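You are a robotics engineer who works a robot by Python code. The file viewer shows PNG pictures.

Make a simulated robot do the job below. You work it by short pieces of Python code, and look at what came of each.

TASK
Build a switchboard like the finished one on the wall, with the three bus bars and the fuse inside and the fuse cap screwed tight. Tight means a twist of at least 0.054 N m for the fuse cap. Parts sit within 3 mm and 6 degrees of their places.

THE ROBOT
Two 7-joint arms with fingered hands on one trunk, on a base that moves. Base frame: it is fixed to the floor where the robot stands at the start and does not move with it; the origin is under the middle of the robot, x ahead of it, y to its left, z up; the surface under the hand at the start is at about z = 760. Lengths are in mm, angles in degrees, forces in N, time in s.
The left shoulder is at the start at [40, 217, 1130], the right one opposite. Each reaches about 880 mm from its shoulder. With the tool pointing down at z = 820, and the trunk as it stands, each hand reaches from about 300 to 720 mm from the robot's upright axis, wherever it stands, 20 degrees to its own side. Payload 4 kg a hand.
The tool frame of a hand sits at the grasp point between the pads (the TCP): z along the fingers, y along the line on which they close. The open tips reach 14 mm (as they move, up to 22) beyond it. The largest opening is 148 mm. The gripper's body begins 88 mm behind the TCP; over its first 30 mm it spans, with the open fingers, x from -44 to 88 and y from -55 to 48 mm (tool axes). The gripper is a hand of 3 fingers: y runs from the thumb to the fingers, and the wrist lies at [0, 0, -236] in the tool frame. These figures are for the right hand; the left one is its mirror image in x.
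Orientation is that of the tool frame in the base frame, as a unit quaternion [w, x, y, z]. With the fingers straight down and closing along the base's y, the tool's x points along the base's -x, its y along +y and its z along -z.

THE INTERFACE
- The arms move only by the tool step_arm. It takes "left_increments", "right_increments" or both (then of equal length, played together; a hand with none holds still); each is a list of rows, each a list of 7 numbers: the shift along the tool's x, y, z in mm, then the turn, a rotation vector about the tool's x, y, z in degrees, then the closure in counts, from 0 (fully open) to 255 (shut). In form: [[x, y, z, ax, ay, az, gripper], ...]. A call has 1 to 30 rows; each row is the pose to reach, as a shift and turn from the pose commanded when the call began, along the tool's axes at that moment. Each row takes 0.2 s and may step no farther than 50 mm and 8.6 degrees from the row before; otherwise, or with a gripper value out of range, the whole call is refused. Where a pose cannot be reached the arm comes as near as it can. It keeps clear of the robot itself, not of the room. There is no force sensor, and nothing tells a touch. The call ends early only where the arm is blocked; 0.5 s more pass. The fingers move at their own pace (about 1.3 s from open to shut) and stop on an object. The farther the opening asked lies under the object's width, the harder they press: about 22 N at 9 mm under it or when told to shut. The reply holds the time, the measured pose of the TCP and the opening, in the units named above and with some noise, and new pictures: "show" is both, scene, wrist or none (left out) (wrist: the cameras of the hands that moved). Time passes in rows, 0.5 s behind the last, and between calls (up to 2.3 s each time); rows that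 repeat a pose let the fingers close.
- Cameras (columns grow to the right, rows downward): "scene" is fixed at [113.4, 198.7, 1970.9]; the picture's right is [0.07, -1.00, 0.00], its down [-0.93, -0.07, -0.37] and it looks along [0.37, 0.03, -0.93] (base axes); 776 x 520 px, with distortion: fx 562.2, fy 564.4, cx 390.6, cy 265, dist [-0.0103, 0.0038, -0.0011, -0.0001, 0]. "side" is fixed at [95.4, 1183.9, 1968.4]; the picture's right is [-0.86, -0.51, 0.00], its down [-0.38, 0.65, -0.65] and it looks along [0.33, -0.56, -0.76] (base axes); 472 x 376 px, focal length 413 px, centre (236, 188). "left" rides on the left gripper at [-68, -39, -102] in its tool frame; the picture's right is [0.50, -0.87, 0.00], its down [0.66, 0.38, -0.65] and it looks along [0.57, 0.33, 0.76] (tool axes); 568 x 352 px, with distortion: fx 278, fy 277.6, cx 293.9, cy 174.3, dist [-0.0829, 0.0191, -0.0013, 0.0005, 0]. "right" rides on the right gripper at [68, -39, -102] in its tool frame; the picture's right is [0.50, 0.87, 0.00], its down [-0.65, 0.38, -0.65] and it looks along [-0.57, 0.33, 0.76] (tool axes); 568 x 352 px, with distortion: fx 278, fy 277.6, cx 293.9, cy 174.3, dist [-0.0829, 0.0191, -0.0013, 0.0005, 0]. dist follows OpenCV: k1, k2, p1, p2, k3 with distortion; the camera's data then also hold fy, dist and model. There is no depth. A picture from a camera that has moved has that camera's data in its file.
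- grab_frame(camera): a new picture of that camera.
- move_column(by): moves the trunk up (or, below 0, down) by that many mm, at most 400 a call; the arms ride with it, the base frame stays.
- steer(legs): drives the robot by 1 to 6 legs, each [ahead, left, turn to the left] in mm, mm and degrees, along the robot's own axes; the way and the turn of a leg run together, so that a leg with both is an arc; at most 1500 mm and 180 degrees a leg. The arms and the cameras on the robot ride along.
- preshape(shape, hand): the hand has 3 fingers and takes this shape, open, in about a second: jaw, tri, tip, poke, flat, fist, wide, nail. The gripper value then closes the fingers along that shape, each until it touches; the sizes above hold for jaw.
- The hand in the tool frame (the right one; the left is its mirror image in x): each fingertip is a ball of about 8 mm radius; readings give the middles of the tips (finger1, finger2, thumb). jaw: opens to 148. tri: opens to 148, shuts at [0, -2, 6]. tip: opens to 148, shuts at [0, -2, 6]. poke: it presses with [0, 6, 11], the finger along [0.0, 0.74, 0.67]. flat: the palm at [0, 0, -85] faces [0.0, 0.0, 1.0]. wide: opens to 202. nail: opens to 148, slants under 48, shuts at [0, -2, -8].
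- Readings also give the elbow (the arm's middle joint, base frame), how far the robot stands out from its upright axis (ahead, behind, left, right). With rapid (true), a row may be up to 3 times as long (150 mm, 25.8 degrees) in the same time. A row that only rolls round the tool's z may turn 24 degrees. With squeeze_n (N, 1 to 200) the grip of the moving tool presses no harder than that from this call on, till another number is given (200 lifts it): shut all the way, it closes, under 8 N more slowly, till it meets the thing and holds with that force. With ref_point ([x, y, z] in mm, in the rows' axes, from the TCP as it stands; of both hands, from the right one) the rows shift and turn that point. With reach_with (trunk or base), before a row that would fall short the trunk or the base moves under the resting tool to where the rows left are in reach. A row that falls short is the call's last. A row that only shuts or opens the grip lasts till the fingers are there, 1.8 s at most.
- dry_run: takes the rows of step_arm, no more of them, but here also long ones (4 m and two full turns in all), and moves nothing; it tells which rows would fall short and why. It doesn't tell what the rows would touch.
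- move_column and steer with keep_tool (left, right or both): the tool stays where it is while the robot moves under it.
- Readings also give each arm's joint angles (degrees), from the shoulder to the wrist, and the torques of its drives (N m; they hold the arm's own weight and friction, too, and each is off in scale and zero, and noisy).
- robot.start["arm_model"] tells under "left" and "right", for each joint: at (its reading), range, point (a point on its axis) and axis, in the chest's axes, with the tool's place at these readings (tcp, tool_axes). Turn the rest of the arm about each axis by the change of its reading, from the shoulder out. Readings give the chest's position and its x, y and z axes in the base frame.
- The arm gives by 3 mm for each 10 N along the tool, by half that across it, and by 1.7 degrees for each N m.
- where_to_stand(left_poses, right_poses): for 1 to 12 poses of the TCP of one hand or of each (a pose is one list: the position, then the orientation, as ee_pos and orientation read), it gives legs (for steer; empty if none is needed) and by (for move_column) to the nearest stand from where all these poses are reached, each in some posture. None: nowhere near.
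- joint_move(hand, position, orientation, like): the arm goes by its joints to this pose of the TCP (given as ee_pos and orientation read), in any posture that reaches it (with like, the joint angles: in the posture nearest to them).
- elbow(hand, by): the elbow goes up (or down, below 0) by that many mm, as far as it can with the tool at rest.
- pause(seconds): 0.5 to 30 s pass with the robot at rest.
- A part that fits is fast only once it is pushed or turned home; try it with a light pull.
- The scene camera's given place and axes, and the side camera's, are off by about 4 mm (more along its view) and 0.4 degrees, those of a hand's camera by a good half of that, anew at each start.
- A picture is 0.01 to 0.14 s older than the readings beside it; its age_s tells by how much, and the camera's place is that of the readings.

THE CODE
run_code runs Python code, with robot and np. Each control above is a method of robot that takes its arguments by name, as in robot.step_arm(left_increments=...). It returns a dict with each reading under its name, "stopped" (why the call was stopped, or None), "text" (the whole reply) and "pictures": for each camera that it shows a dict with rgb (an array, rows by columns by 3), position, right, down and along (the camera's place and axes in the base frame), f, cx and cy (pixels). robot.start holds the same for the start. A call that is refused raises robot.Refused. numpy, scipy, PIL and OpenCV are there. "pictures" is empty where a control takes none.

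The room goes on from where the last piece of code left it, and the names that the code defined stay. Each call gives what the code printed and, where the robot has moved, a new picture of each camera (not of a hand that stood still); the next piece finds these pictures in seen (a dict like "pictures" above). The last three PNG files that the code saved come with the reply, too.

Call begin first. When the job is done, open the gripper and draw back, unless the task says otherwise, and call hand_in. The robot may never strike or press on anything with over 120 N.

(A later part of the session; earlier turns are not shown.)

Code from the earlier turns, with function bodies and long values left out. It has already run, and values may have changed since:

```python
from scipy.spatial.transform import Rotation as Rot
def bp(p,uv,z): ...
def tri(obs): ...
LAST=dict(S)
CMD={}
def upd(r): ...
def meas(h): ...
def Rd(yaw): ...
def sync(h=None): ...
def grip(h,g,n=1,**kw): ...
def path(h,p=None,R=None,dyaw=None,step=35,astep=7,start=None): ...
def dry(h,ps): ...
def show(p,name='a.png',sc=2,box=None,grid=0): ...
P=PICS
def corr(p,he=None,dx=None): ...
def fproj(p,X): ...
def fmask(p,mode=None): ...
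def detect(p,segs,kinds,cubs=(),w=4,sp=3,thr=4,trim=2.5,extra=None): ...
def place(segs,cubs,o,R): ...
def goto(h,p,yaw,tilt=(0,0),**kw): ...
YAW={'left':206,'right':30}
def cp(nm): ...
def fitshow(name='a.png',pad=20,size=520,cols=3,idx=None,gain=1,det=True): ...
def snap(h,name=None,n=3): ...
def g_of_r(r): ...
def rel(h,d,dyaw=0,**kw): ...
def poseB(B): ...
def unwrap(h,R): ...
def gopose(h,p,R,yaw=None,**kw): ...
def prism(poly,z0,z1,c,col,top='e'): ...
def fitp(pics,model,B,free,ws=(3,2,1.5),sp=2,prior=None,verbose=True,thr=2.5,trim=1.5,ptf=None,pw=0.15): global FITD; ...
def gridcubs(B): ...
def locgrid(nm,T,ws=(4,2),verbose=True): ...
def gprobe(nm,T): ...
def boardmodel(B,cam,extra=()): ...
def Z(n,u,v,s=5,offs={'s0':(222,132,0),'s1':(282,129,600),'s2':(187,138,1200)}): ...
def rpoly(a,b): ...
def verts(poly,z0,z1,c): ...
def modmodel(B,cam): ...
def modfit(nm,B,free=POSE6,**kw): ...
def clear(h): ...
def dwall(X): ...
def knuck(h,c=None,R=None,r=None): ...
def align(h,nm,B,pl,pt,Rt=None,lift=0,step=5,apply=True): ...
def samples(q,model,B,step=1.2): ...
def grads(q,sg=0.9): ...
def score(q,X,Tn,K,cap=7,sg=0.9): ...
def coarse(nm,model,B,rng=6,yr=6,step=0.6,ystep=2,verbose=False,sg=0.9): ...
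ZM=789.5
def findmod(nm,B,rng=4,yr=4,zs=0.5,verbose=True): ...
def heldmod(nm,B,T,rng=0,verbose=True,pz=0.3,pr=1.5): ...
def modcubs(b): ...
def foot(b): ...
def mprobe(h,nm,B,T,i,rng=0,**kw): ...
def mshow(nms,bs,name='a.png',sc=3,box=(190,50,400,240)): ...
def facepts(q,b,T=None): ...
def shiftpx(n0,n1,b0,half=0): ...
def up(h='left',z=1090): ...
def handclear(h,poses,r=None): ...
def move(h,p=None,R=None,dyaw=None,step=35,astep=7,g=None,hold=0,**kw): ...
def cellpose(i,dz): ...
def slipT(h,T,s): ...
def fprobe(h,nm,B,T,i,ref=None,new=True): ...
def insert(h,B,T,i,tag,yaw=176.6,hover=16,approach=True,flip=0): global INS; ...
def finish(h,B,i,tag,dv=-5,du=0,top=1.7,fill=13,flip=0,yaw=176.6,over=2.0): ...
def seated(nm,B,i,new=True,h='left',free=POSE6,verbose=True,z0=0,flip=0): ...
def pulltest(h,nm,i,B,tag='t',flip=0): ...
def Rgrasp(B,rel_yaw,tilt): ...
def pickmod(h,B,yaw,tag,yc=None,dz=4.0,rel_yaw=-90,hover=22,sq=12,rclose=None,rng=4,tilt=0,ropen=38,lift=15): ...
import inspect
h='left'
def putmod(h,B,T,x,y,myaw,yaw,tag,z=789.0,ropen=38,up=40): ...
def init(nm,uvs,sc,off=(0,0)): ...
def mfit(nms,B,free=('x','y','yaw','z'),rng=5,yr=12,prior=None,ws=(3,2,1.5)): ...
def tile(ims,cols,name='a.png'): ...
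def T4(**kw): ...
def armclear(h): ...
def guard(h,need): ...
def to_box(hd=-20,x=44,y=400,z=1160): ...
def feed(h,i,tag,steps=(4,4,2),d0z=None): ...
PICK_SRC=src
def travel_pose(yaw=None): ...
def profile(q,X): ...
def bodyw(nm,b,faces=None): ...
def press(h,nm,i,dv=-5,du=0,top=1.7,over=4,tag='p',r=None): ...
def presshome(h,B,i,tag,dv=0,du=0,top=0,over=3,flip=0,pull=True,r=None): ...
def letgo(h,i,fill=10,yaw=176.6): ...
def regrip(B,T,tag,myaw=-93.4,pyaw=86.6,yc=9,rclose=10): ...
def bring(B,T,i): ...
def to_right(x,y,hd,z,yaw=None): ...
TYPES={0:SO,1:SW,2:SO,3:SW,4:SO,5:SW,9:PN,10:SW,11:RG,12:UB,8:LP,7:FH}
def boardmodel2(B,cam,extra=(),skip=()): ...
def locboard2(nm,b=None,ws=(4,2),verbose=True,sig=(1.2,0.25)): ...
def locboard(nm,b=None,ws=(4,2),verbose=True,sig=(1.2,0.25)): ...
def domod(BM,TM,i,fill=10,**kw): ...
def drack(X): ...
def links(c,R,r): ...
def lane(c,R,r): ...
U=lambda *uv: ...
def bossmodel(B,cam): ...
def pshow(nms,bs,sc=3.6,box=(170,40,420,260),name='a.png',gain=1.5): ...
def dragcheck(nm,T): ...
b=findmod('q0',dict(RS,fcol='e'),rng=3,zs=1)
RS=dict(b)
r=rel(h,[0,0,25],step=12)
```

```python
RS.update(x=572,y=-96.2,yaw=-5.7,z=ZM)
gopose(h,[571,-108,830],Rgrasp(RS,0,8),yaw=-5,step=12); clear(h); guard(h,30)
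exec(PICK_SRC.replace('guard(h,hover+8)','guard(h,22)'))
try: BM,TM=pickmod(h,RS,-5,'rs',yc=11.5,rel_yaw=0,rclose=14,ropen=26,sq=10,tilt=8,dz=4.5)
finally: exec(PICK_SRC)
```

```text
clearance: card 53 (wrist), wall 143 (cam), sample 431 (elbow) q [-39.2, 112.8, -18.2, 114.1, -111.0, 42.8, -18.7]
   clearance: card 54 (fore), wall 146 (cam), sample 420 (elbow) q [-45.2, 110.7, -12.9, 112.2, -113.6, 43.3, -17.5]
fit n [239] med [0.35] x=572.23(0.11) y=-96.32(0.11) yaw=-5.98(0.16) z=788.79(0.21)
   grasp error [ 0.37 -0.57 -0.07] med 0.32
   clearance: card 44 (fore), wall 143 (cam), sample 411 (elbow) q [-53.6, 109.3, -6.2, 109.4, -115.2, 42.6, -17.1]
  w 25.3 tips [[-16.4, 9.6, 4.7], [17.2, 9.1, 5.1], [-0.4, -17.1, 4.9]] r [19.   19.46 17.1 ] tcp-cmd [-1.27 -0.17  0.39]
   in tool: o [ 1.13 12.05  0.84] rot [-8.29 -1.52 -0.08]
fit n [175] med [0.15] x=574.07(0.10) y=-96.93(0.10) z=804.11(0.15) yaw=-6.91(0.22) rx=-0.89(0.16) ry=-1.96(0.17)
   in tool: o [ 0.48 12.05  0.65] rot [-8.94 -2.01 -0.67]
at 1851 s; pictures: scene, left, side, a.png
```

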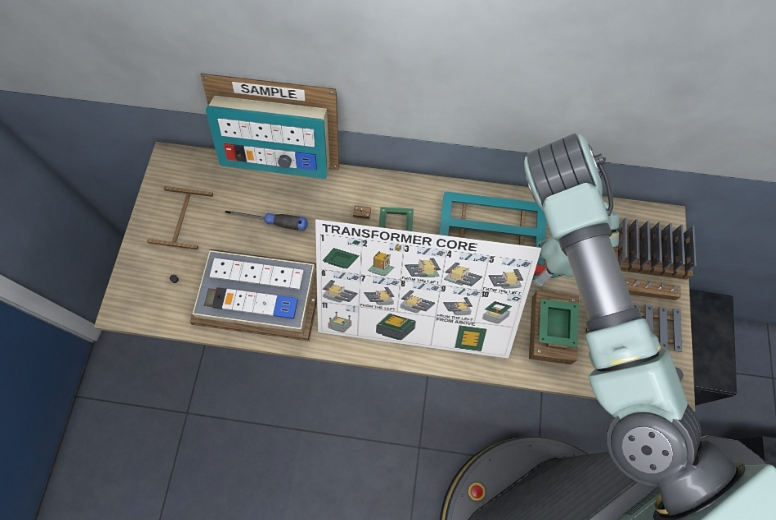

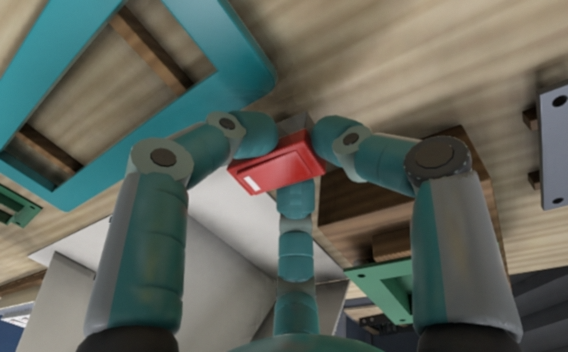

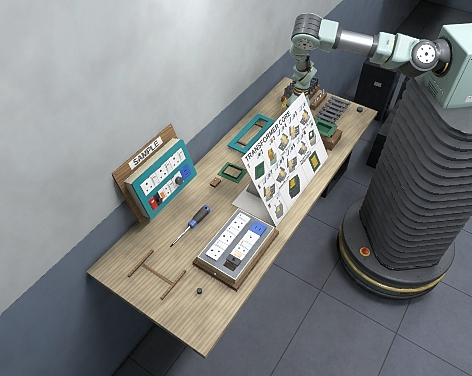

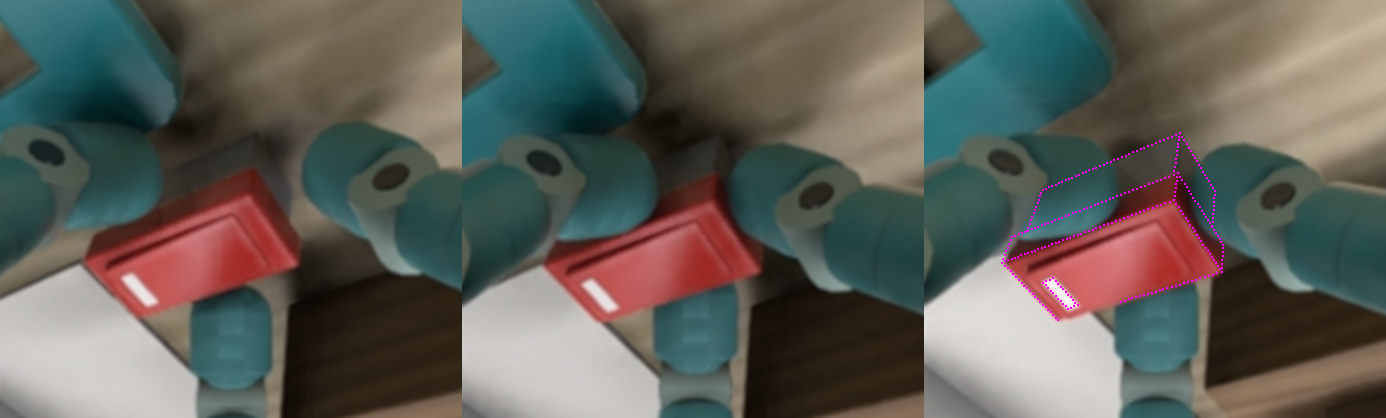

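```python
rel(h,[3,-10,55],step=15); gopose(h,[595,-170,960],Rd(-5),yaw=-5); clear(h); travel_pose(20); print(LAST['left_elbow'])
upd(robot.elbow(hand='left',by=1330-LAST['left_elbow'][2])); clear(h); print(LAST['left_elbow'])
to_box(x=0,y=400)
goto(h,[470,740,920],90); b=putmod(h,BM,TM,460,800,90,90,'rs',ropen=28,up=15)
grip(h,g_of_r(38),2); goto(h,[460,792,840],0)
BM,TM=pickmod(h,b,0,'rs',yc=9,rclose=10,sq=10)
ok=domod(BM,TM,6,13,dv=-5,top=1.7)
```

```text
clearance: card 98 (palm), wall 115 (cam), sample 483 (elbow) q [-14.7, 121.1, -22.9, 114.7, -85.5, 51.9, -41.5]
   clearance: card 287 (palm), wall 188 (cam), sample 593 (elbow) q [-23.0, 136.3, 16.5, 118.8, -76.0, 71.4, -1.1]
[464.9, -88.5, 1456.4]
   clearance: card 224 (elbow), wall 188 (cam), sample 479 (elbow) q [-48.2, 116.9, 59.3, 118.6, -105.5, 107.3, -1.4]
[529.0, -63.0, 1335.5]
base [ -1.4 382.9 -20. ] edge gap 349.8524
   clearance: card 206 (palm), wall 268 (cam), sample 248 (cam) q [-48.2, 116.9, 59.2, 118.6, -105.5, 107.3, -1.4]
[ 482.4  563.  1100.6] 52.46381004809801
   clearance: card 175 (palm), wall 269 (cam), sample 224 (cam) q [-48.1, 116.9, 59.2, 118.6, -105.5, 107.3, -1.4]
   clearance: card 377 (palm), wall 298 (wrist), sample 239 (palm) q [-55.6, 94.2, 26.7, 95.2, -107.1, 80.3, 3.6]
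   held at [460.3 800.2 795.5] rx 1.3 ry 0.3
   servo: err (box axes) [-0.23  0.3   4.46] rot to go [-1.34 -0.36 -1.24]
fit n [251] med [0.26] x=459.33(0.10) y=800.19(0.10) yaw=89.49(0.18) z=789.65(0.17)
   clearance: card 358 (cam), wall 305 (cam), sample 212 (cam) q [-50.1, 81.1, 34.6, 109.1, -128.7, 92.5, -83.7]
fit n [326] med [0.26] x=457.99(0.10) y=800.97(0.06) yaw=89.53(0.10) z=787.96(0.17)
   grasp error [-0.05  0.52  0.15] med 0.25
   clearance: card 357 (cam), wall 308 (cam), sample 210 (cam) q [-49.1, 81.6, 29.0, 108.1, -127.1, 85.6, -80.7]
  w 27.6 tips [[-27.7, 14.5, 6.1], [28.1, 16.4, 4.6], [0.4, -7.2, 5.7]] r [31.27 32.54  7.21] tcp-cmd [ 0.34  0.86 -0.33]
   in tool: o [0.82 9.45 1.61] rot [-0.03  2.71 89.66]
fit n [186] med [0.12] x=456.90(0.09) y=801.64(0.07) z=805.00(0.16) yaw=89.07(0.13) rx=-0.42(0.20) ry=2.46(0.18)
   in tool: o [1.   9.34 1.4 ] rot [-0.07  2.32 89.65]
   clearance: card 221 (palm), wall 340 (palm), sample 247 (palm) q [-46.4, 104.4, 32.9, 126.3, -115.6, 86.5, 127.1]
fit n [200] med [0.29] x=456.32(0.10) y=630.41(0.10) z=896.69(0.21) yaw=-93.67(0.13) rx=-0.55(0.18) ry=2.36(0.19)
   in tool: o [1.09 9.95 2.12] rot [-0.31  2.21 89.88]
  w 27.1 tips [[-27.3, 15.0, 5.0], [28.1, 16.4, 4.6], [0.4, -7.2, 5.7]] r [31.15 32.54  7.21] tcp-cmd [ 0.85  0.49 -1.8 ]
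   clearance: card 210 (palm), wall 344 (palm), sample 236 (palm) q [-54.0, 107.0, 28.7, 125.5, -116.6, 71.3, 135.6]
fit n [189] med [0.29] x=452.58(0.07) y=620.38(0.07) z=847.32(0.13) yaw=-93.63(0.14) rx=-0.03(0.17) ry=-0.26(0.17)
   in tool: o [0.97 9.85 1.93] rot [-0.39  1.93 89.81]
i6a vis-cmd [ 0.9   0.17 -2.03] foot [ 0.95  0.06 14.16] yaw -0.2 rx 0.1 ry -0.3 slip px [0. 0.] cc 1.00
   servo: err (box axes) [0.8  0.03 9.66] rot to go [-0.07  0.31  0.21]
i6b vis-cmd [-0.28  0.86 -1.82] foot [-1.2   0.86  4.68] yaw 0.3 rx -0.0 ry 0.2 slip px [0.   0.25] cc 0.88
i6c vis-cmd [-0.03  0.99 -2.04] foot [ 0.27 -0.12  1.27] yaw 0.3 rx -0.0 ry 0.2 slip px [-0.33 -0.08] cc 0.85
i6d0 vis-cmd [-0.71  1.56 -1.77] foot [-0.67  0.58 -0.95] yaw 0.3 rx -0.0 ry 0.2 slip px [-0.08 -0.08] cc 0.82
i6d1 vis-cmd [-0.58  1.67 -1.34] foot [ 0.19  0.59 -2.52] yaw 0.3 rx 0.0 ry 0.2 slip px [-0.42  0.5 ] cc 0.85
i6d2 vis-cmd [-0.04  1.83 -1.99] foot [ 0.78  0.3  -7.17] yaw 0.3 rx 0.0 ry 0.2 slip px [-0.83  0.5 ] cc 0.79
i6d3 vis-cmd [-0.22  2.   -1.39] foot [  0.26   0.51 -10.56] yaw 0.3 rx -0.0 ry 0.2 slip px [-0.75  0.92] cc 0.81
i6d4 vis-cmd [-0.08  2.12 -0.99] foot [  0.52   0.67 -12.14] yaw 0.3 rx -0.0 ry 0.1 slip px [-0.84  1.58] cc 0.80
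True
i6e cell 6 offset [ 0.23 -0.11  0.7 ] yaw 0.1 rx -1.5 ry 3.2 med 0.27 n 182
   press: hover 2.15 pressed at -0.81 (asked -4.0) tips [[-7.5, 4.1, 6.6], [6.9, 3.5, 5.4], [0.1, -10.0, 5.9]]
i6f cell 6 offset [0.25 0.23 0.7 ] yaw 0.2 rx -1.3 ry 3.8 med 0.25 n 181
   pull: module moved against the grid by [-0.08 -0.09  0.25]  box rose by 1.1
[[-27.2, 15.2, 4.6], [29.0, 17.0, 5.5], [0.2, -27.1, 4.3]]
at 1950 s; pictures: scene, right, left, side, a.png, b.png
```

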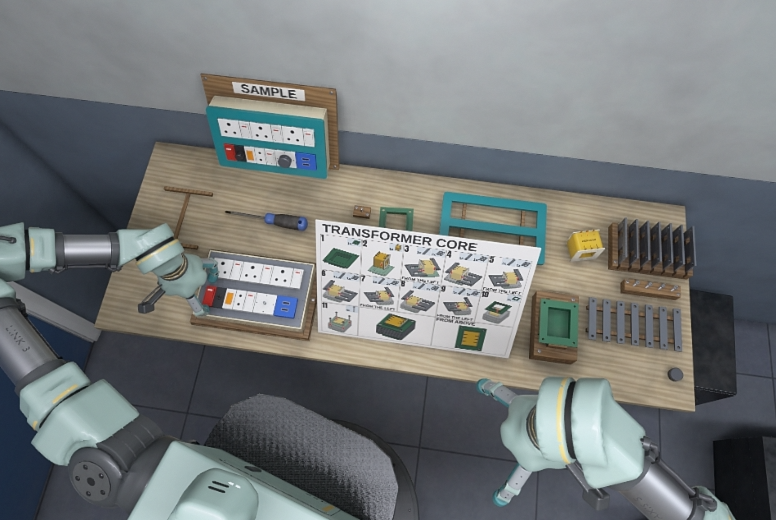

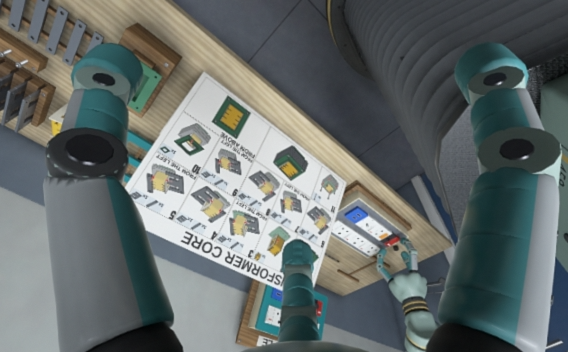

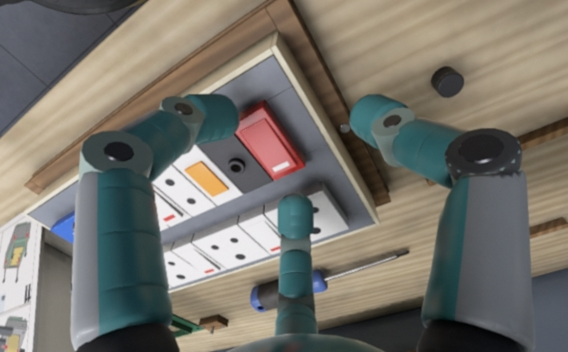

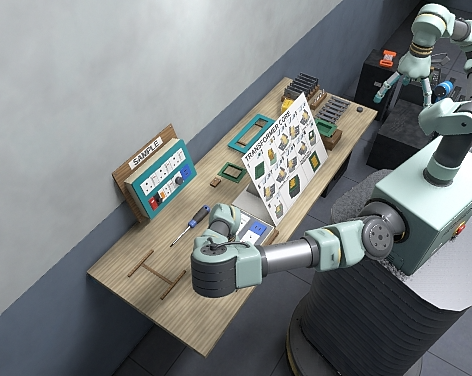

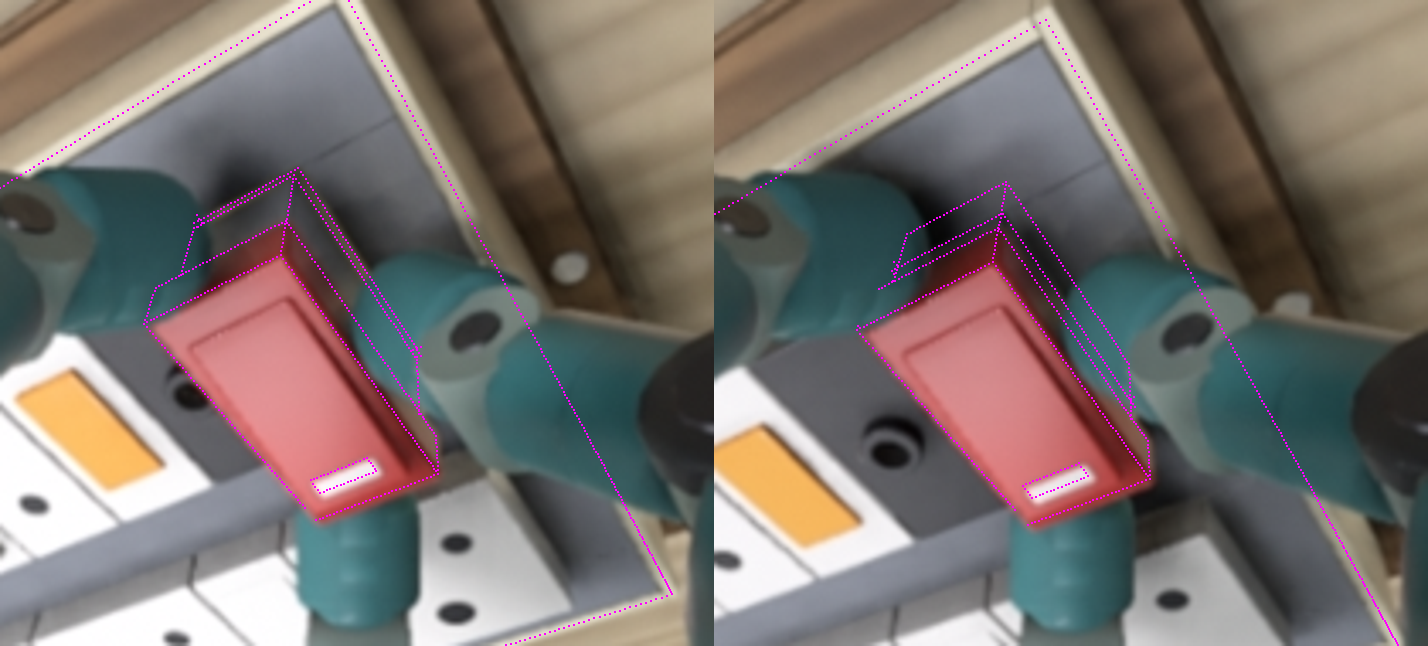

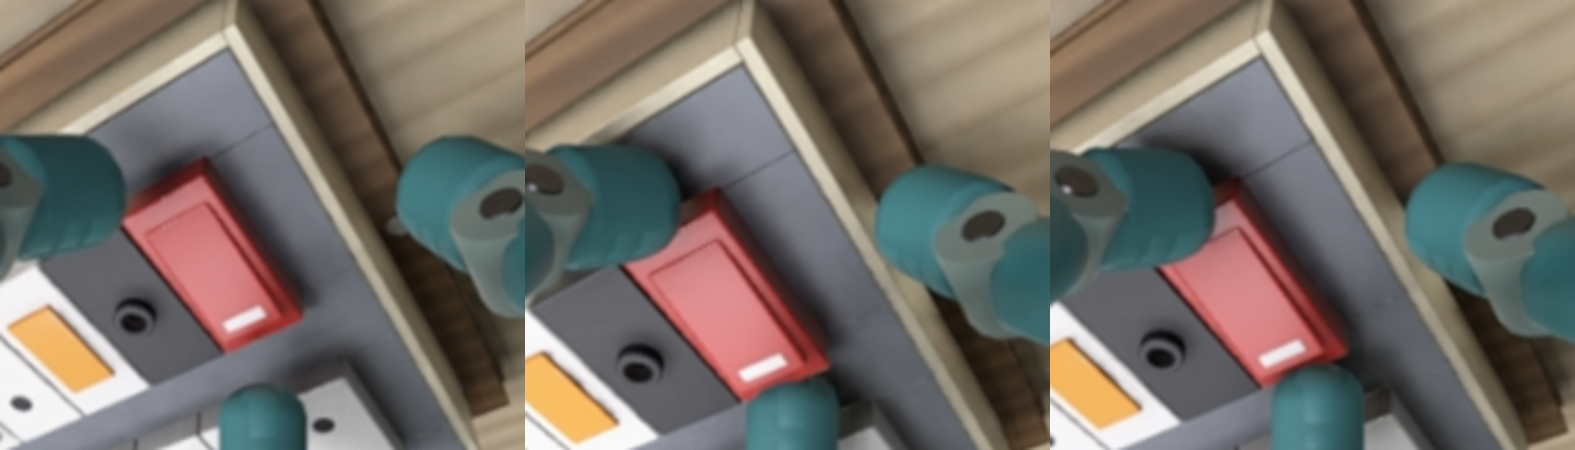

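```python
rel(h,[0,10,70],step=25); goto(h,[470,590,1000],90); clear(h)
p,R=CMD[h]; qv=Rot.from_matrix(R).as_quat(); qv=[float(qv[3]),*map(float,qv[:3])]
try:
    upd(robot.joint_move(hand='left',position=[float(x) for x in p],orientation=qv,like=[100,68,-90,122,-122,118,40])); sync(h); YAW[h]=unwrap(h,CMD[h][1])
except robot.Refused as e: print(e)
clear(h); print(CMD[h][0],YAW[h])
```

```text
clearance: card 189 (palm), wall 317 (cam), sample 258 (palm) q [-29.1, 122.3, 24.6, 123.0, -93.5, 81.5, 40.8]
   clearance: card 190 (palm), wall 317 (cam), sample 258 (palm) q [96.7, 72.3, -84.1, 123.3, -123.8, 122.7, 29.6]
[ 470.6  590.3 1000.2] 90.16225259398948
at 1960 s; pictures: scene, left, side
```

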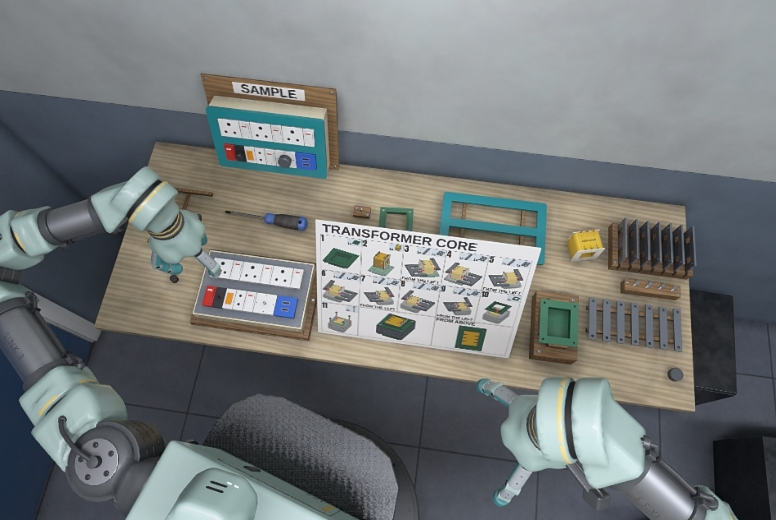

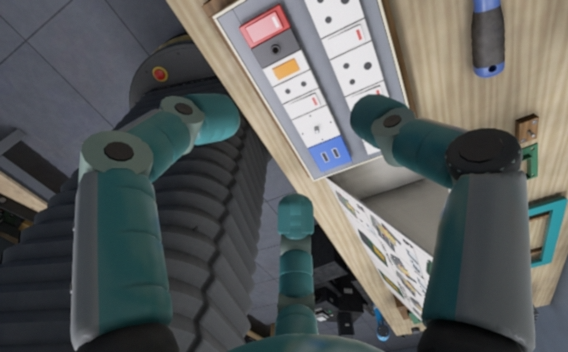

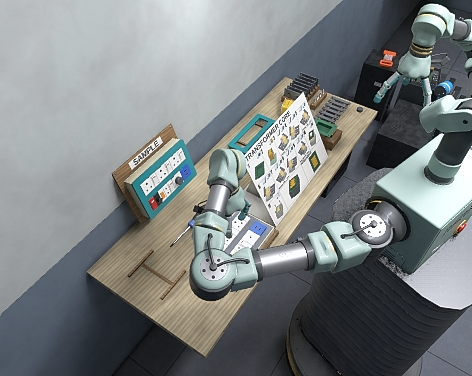

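```python
to_right(10,-60,-45,1290,yaw=0)
grip(h,g_of_r(60),1)
goto(h,[660,20,1095],-20); clear(h)
goto(h,[665,0,960],-60); clear(h); guard(h,60); snap(h,'c0')
goto(h,[670,-70,880],-60); clear(h); guard(h,40); snap(h,'c1')
goto(h,[675,50,880],-70); clear(h); guard(h,40); snap(h,'c2')
goto(h,[675,50,900],120); clear(h); guard(h,40); snap(h,'c3')
tile([show(P[n],None,1.6) for n in ('c0','c1','c2','c3')],2)
```

```text
base [ 12.9 -57.1 -45.2] edge gap 302.11240000000004
   clearance: card 120 (palm), wall 198 (elbow), sample 309 (elbow) q [102.2, 68.5, -94.3, 123.5, -120.5, 114.4, -53.0]
[ 522.7  -95.8 1106.2] -25.430777566970416
   clearance: card 146 (palm), wall 76 (cam), sample 294 (elbow) q [103.4, 81.6, -97.9, 99.7, -125.9, 116.3, -85.4]
   clearance: card 86 (palm), wall 93 (palm), sample 276 (elbow) q [85.8, 76.3, -103.4, 95.2, -117.8, 86.3, -110.5]
   clearance: card 97 (palm), wall 82 (palm), sample 276 (elbow) q [75.6, 62.5, -102.4, 83.4, -115.4, 75.8, -103.5]
   clearance: card 95 (palm), wall 82 (palm), sample 262 (fore) q [73.2, 76.3, -103.3, 86.4, -111.9, 70.7, -123.0]
   clearance: card 92 (palm), wall 85 (palm), sample 228 (cam) q [68.1, 78.5, -93.0, 89.1, -116.0, 77.2, 65.2]
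at 1986 s; pictures: scene, right, left, side, a.png
```

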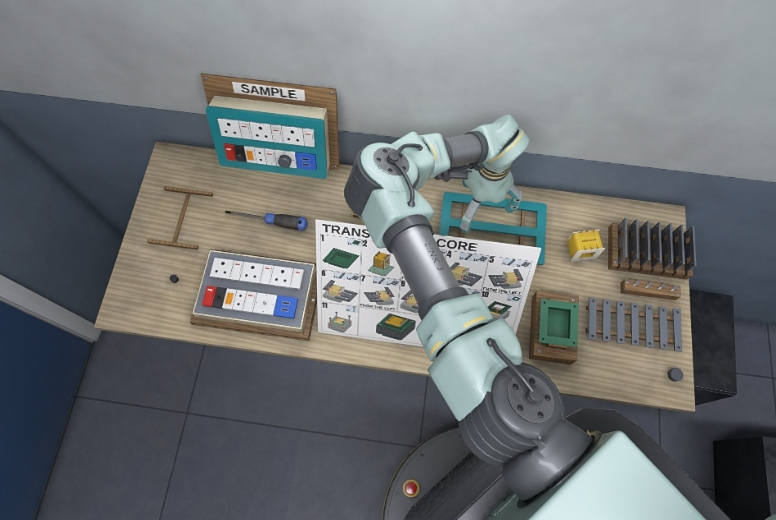

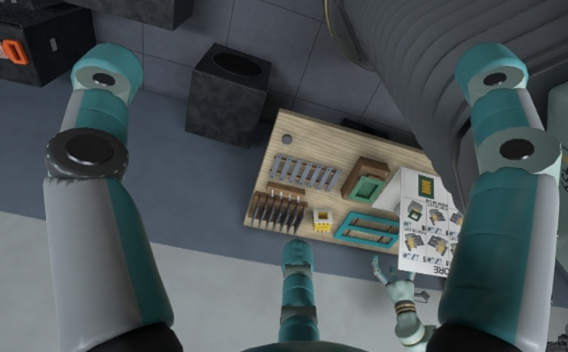

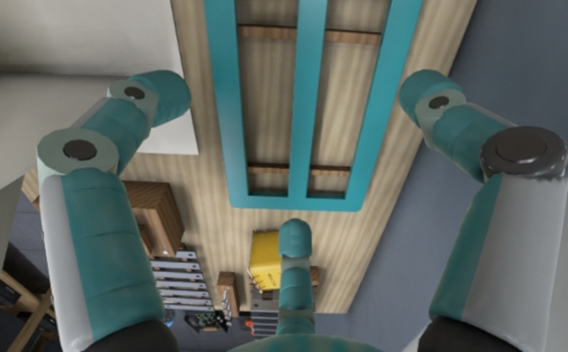

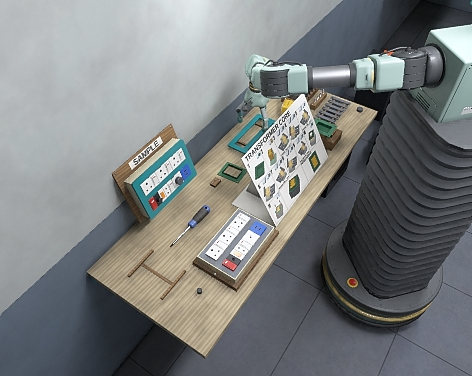

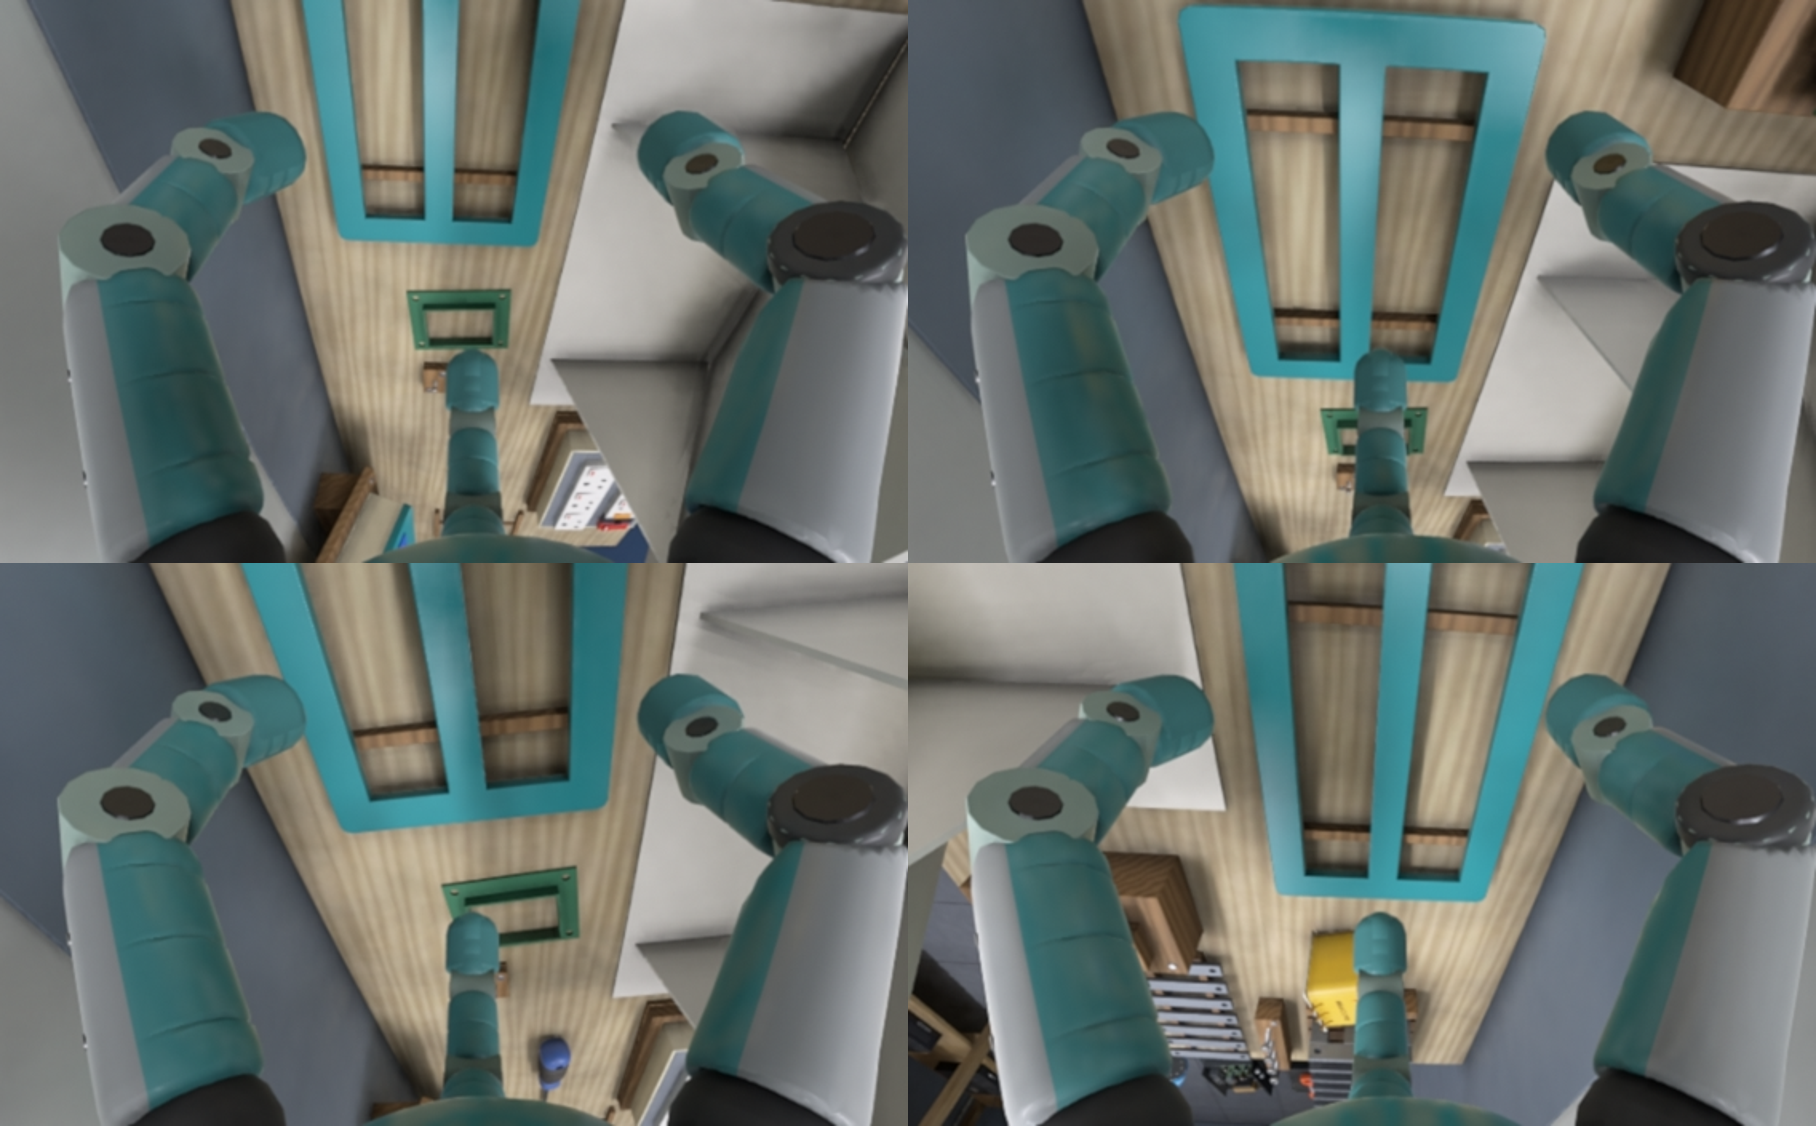

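```python
TEAL=(-0.85,0.3,0.45)
def covermodel(B,cam):
    o,R=poseB(B); c=(cam-o)@R; a,b,t,wa,wh,wv=[B[k] for k in ('a','b','t','wa','wh','wv')]; m=9
    segs=[];kinds=[]
    s,k=prism([(-a,-b),(a,-b),(a,b),(-a,b)],-B.get('to',t),0,c,B.get('col',TEAL),None)
    for e,kk in zip(s,k):
        d=(e[1]-e[0])/np.linalg.norm(e[1]-e[0]); segs.append(np.array([e[0]+d*m,e[1]-d*m])); kinds.append(kk)
    for v in (-wv,wv):
        s,k=prism([(-wa,v-wh),(-wa,v+wh),(wa,v+wh),(wa,v-wh)],-t,0,c,B.get('col',TEAL),B.get('top','e')); segs+=s; kinds+=k
    segs,cubs=place(segs,[],o,R); return segs,kinds,list(B.get('occ',[]))
q=cp('c1'); U=lambda *uv:(np.array(uv,float)-(908,0))/1.6
print(bp(q,U((1237,60),(1339,63),(1386,66),(1488,73),(1278,359),(1340,361),(1431,364)),775))
print(bp(q,U((1182,50),(1538,70),(1350,8),(1300,378)),775))
print(tri([(q,U((1278,359))[0]),(cp('c0'),np.array((366,217))/1.6),(cp('c2'),np.array((371,800-563))/1.6)]))
tile([show(P['c1'],None,5,(160,0,410,110)),show(P['rs0'],None,5,(100,0,350,110)),show(P['c2'],None,5,(190,90,440,200))],1)
```

```text
[[ 731.97 -101.45  775.  ]
 [ 687.07  -99.3   775.  ]
 [ 666.39  -97.85  775.  ]
 [ 620.73  -94.98  775.  ]
 [ 743.97  102.37  775.  ]
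 [ 698.66  104.76  775.  ]
 [ 631.68  108.97  775.  ]]
[[ 755.49 -106.36  775.  ]
 [ 598.33  -96.59  775.  ]
 [ 681.35 -121.01  775.  ]
 [ 730.59  125.14  775.  ]]
(array([744.19, 102.04, 775.57]), [[-0.3, 0.2], [-0.4, -0.6], [0.9, 0.4]])
at 1986 s; pictures: a.png
```

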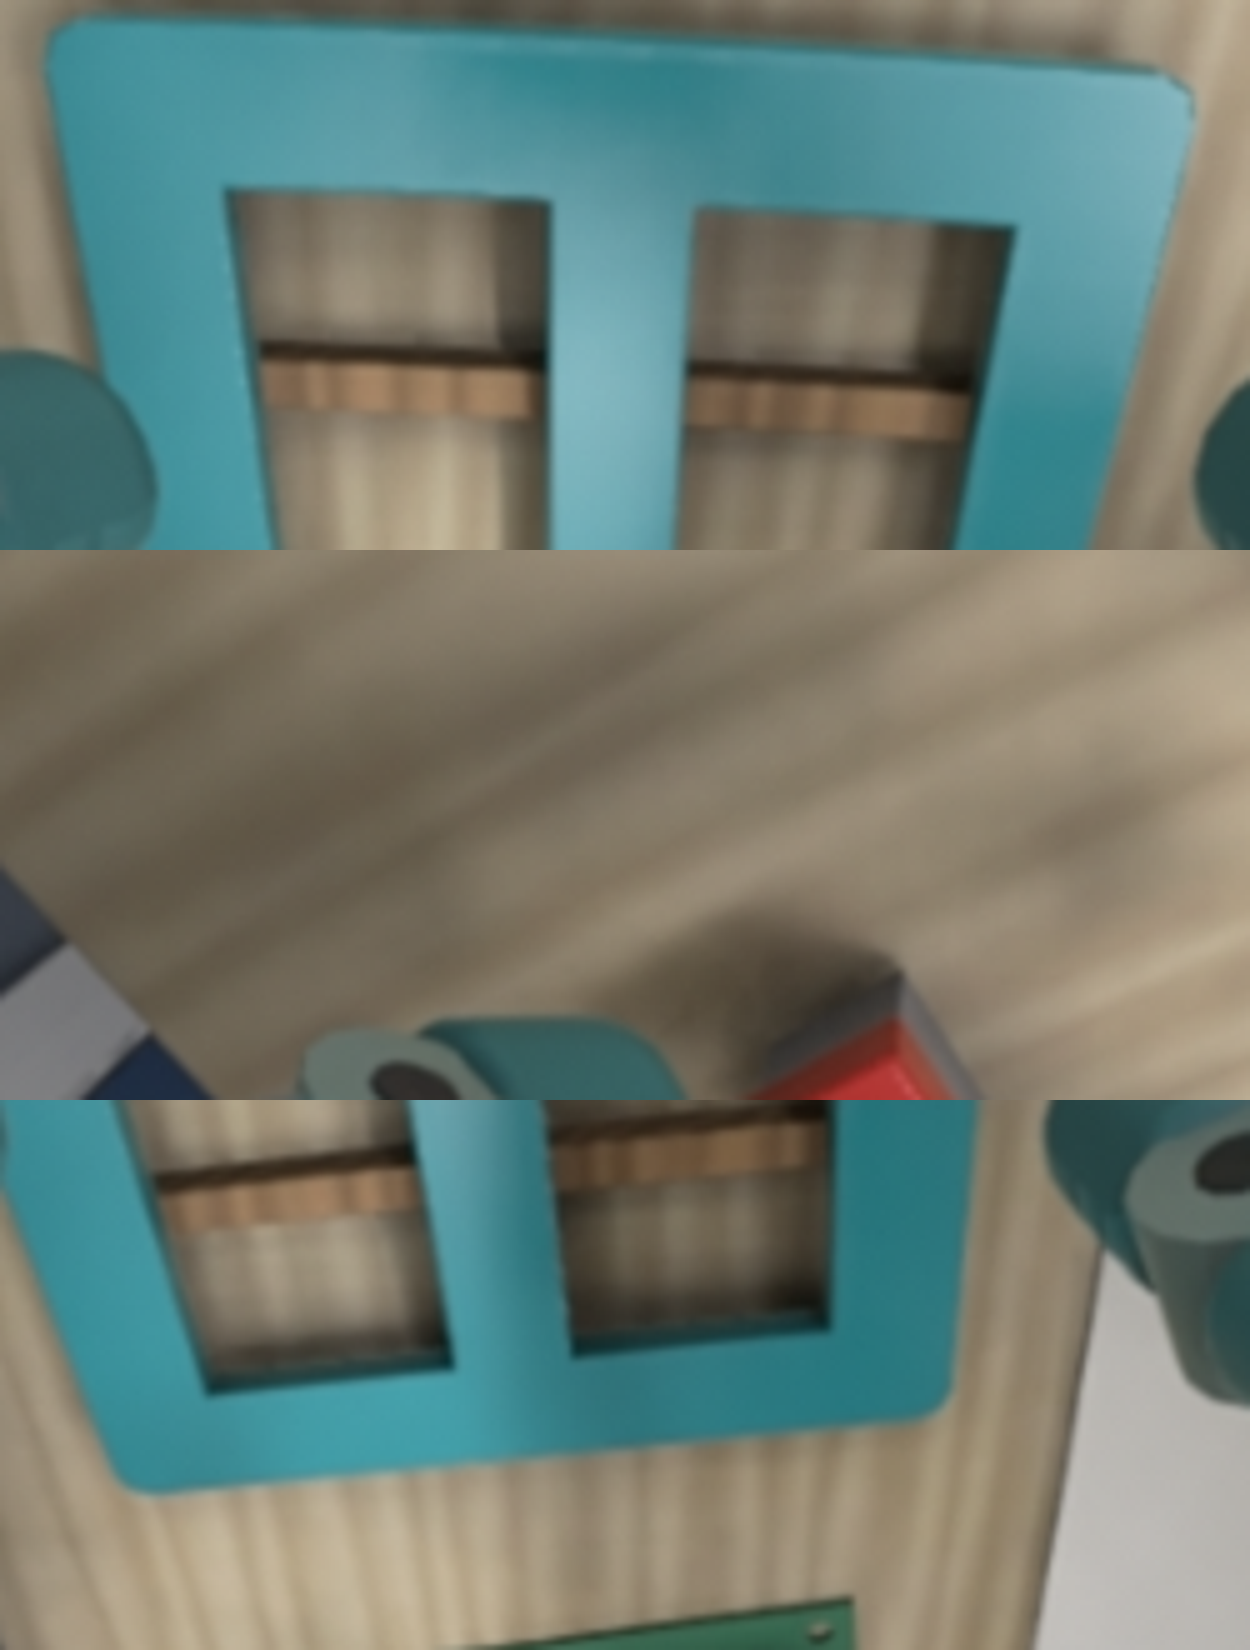

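```python
CV=dict(x=682.3,y=3.7,z=775.3,yaw=-93.4,a=123.5,b=78.7,t=5.,to=5.,wa=102.,wh=22.8,wv=33.,rx=0,ry=0)
CV=fitp(['c0','c1','c2','c3','e0','e1'],covermodel,CV,['x','y','z','yaw','a','b','t','to','wa','wh','wv'],ws=(3,2,1.5),sp=3)
fitshow(size=620,cols=3,idx=(1,2,3))
names=[n for n in P if isinstance(n,str) and n in ('S1','C0','L1','L2','n0','x','sb3','rg3','k0')]
show(P['S1'],'b.png',2.5)
```

```text
fit n [26, 0, 26, 28, 10, 4] med [0.24, None, 0.73, 0.35, 0.56, 0.02] x=681.47(0.59) y=10.78(11.73) z=788.17(2.62) yaw=-92.94(0.12) a=134.53(13.02) b=75.23(0.97) t=12.36(2.44) to=10.73(18.50) wa=98.11(11.96) wh=20.75(0.31) wv=32.77(0.34)
at 1986 s; pictures: a.png, b.png
```

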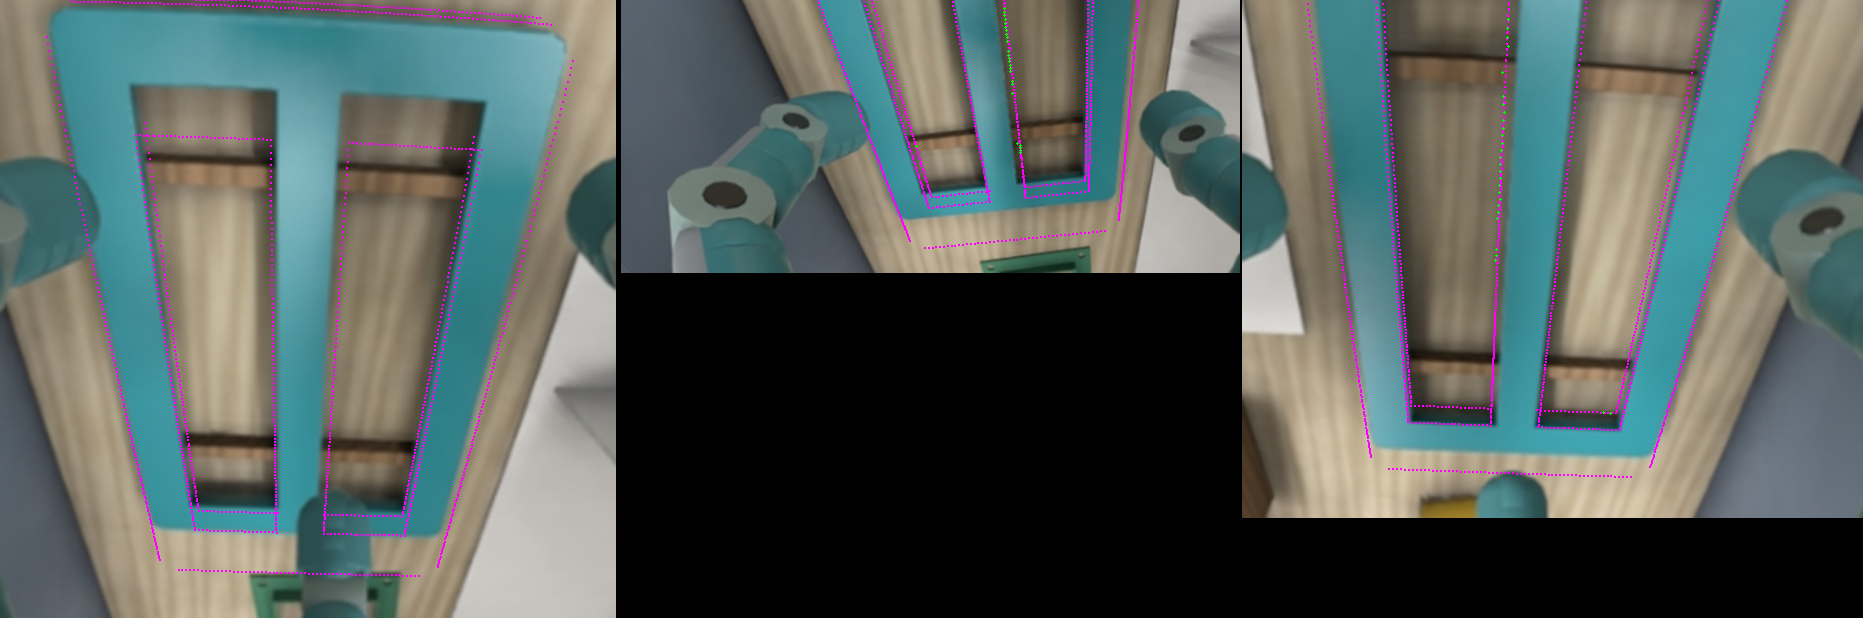

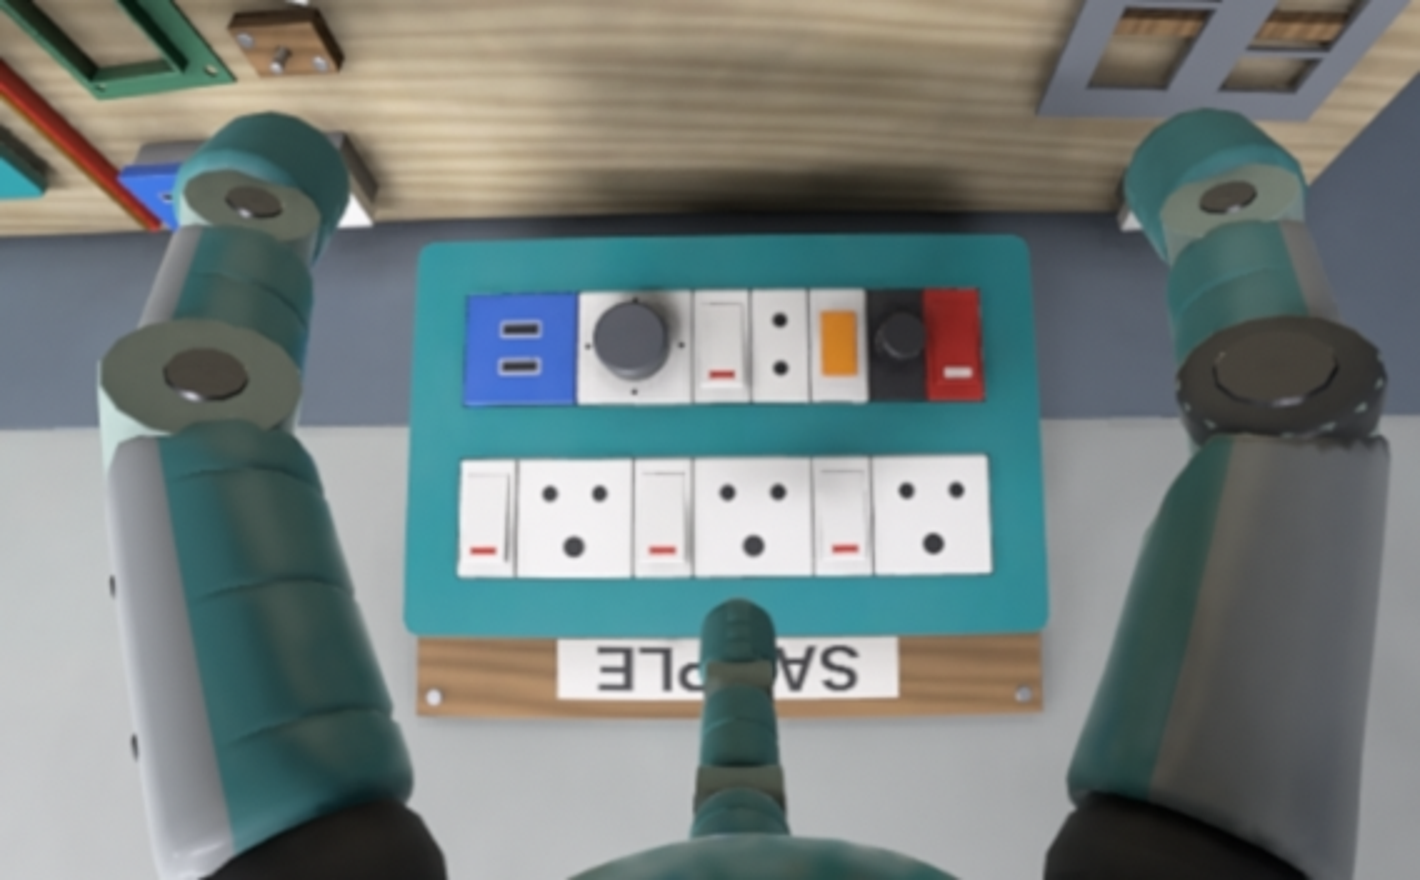

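```python
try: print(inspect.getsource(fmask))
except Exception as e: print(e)
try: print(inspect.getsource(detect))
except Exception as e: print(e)
print(P['c1'].keys(), P['c1']['_m'].dtype, P['c1']['_m'].mean())
```

```text
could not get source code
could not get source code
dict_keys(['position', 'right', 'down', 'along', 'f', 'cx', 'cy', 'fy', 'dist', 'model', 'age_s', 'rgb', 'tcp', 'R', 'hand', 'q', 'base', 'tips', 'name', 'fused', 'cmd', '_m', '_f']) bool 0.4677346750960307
at 1986 s; pictures: none, as the robot has not moved
```

```python
import cv2
def gmask(p,pad=3):
    m=np.zeros(p['rgb'].shape[:2],np.uint8); q=corr(p,None,None); c,R=p['tcp'],p['R']; t=np.linspace(0,1,10)[:,None]
    for tp in p['tips']:
        tp=np.array(tp); r=np.hypot(*tp[:2]); e=np.r_[tp[:2]/r,0]
        K=[tp,e*(14+0.82*r)+[0,0,-13],e*(38+0.42*r)+[0,0,-42],e*42+[0,0,-85]]; rad=[9.5,11,13,14]
        for a,b,ra,rb in zip(K,K[1:],rad,rad[1:]):
            X=c+(a+t*(b-a))@R.T; d=(X-q['position'])@q['along']; uv=fproj(q,X); dist=np.linalg.norm(X-q['position'],axis=1)
            for u,dd,di,rr in zip(uv,d,dist,ra+t[:,0]*(rb-ra)):
                if dd>15 and np.abs(u).max()<3000: cv2.circle(m,(int(u[0]),int(u[1])),int(278*rr*di/dd**2*0.97+pad),1,-1)
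    m[330:]=1
    return m>0
ims=[]
for n in ('c1','c3','i6f','w33'):
    m=gmask(P[n]); im=P[n]['rgb'].copy(); im[m]=im[m]//2+np.array([120,0,0],np.uint8); ims.append(show(im,None,1.3))
tile(ims,2)
```

```text
at 1986 s; pictures: a.png
```

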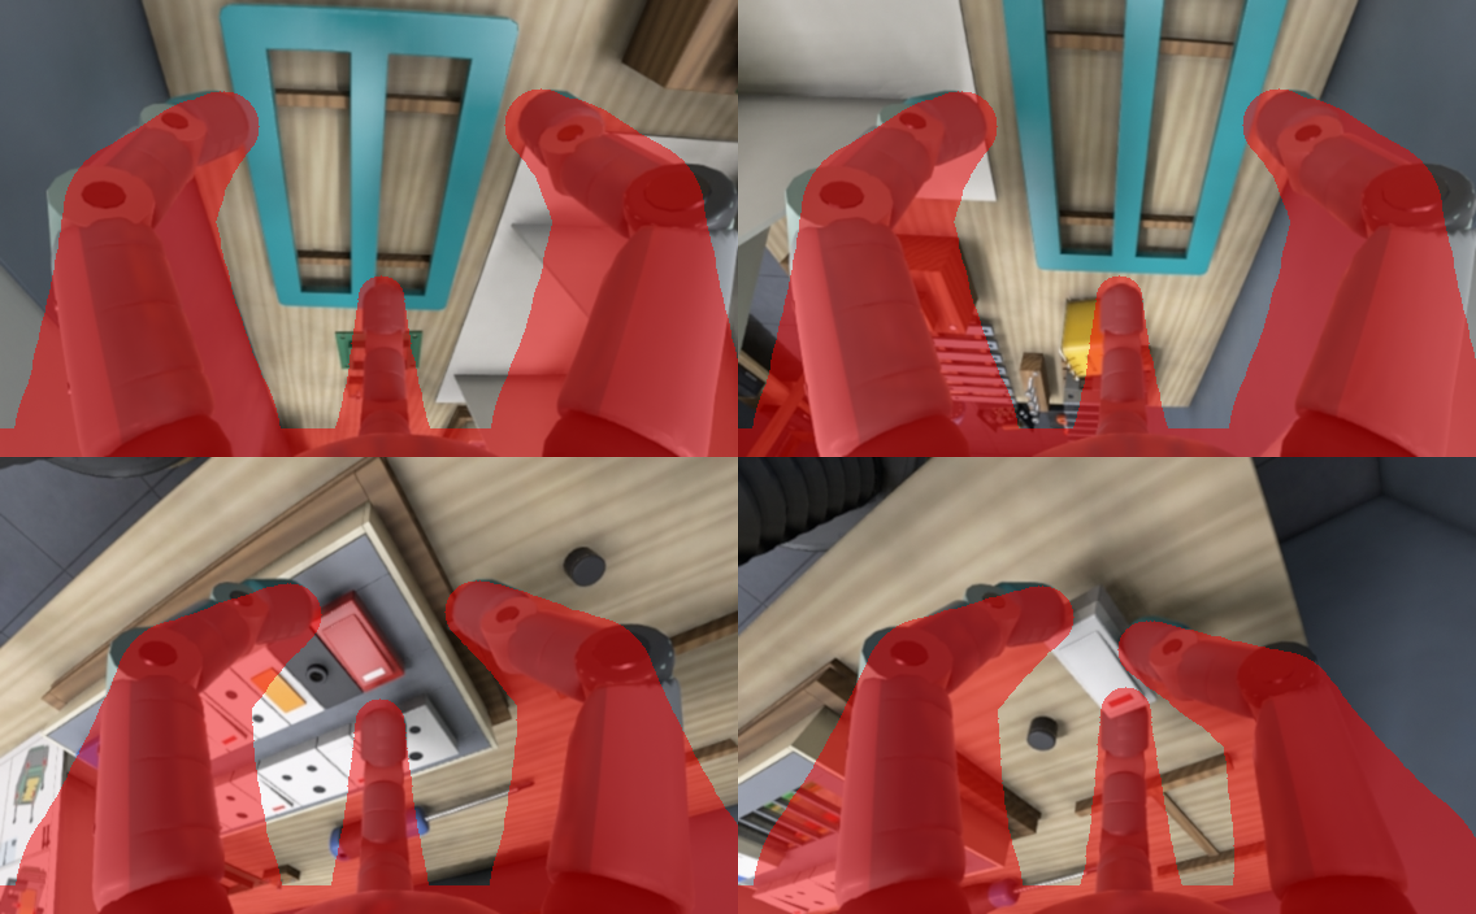

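```python
def gmask(p,pad=3):
    m=np.zeros(p['rgb'].shape[:2],np.uint8); q=corr(p,None,None); c,R=p['tcp'],p['R']; t=np.linspace(0,1,14)[:,None]
    for tp in p['tips']:
        tp=np.array(tp); r=np.hypot(*tp[:2]); e=np.r_[tp[:2]/r,0]
        K=[tp+e*1,e*(17+0.82*r)+[0,0,-11],e*(40+0.42*r)+[0,0,-41],e*43+[0,0,-85]]; rad=[10,11,11.5,10]
        for a,b,ra,rb in zip(K,K[1:],rad,rad[1:]):
            X=c+(a+t*(b-a))@R.T; d=(X-q['position'])@q['along']; uv=fproj(q,X)
            for u,dd,rr in zip(uv,d,ra+t[:,0]*(rb-ra)):
                if dd>20 and np.abs(u).max()<3000: cv2.circle(m,(int(u[0]),int(u[1])),int(278*rr/dd+pad),1,-1)
    m[330:]=1
    return m>0
def useg(*ns):
    for n in ns: P[n]['_m']=gmask(P[n])
useg('c0','c1','c2','c3')
CV=dict(x=682.3,y=3.7,z=775.3,yaw=-93.4,a=123.5,b=78.7,t=5.,to=5.,wa=102.,wh=22.8,wv=33.,rx=0,ry=0)
CV=fitp(['c0','c1','c2','c3'],covermodel,CV,['x','y','z','yaw','a','b','t','to','wa','wh','wv'],ws=(3,2,1.5),sp=3,prior=dict(to=2))
fitshow(size=640,cols=3,idx=(1,2,3))
```

```text
fit n [543, 631, 620, 674] med [0.27, 0.34, 0.84, 0.25] x=682.80(0.02) y=2.88(0.04) z=776.45(0.10) yaw=-93.35(0.01) a=123.16(0.10) b=78.08(0.05) t=1.05(0.11) to=3.14(0.76) wa=101.89(0.05) wh=22.68(0.02) wv=32.94(0.02)
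at 1986 s; pictures: a.png
```

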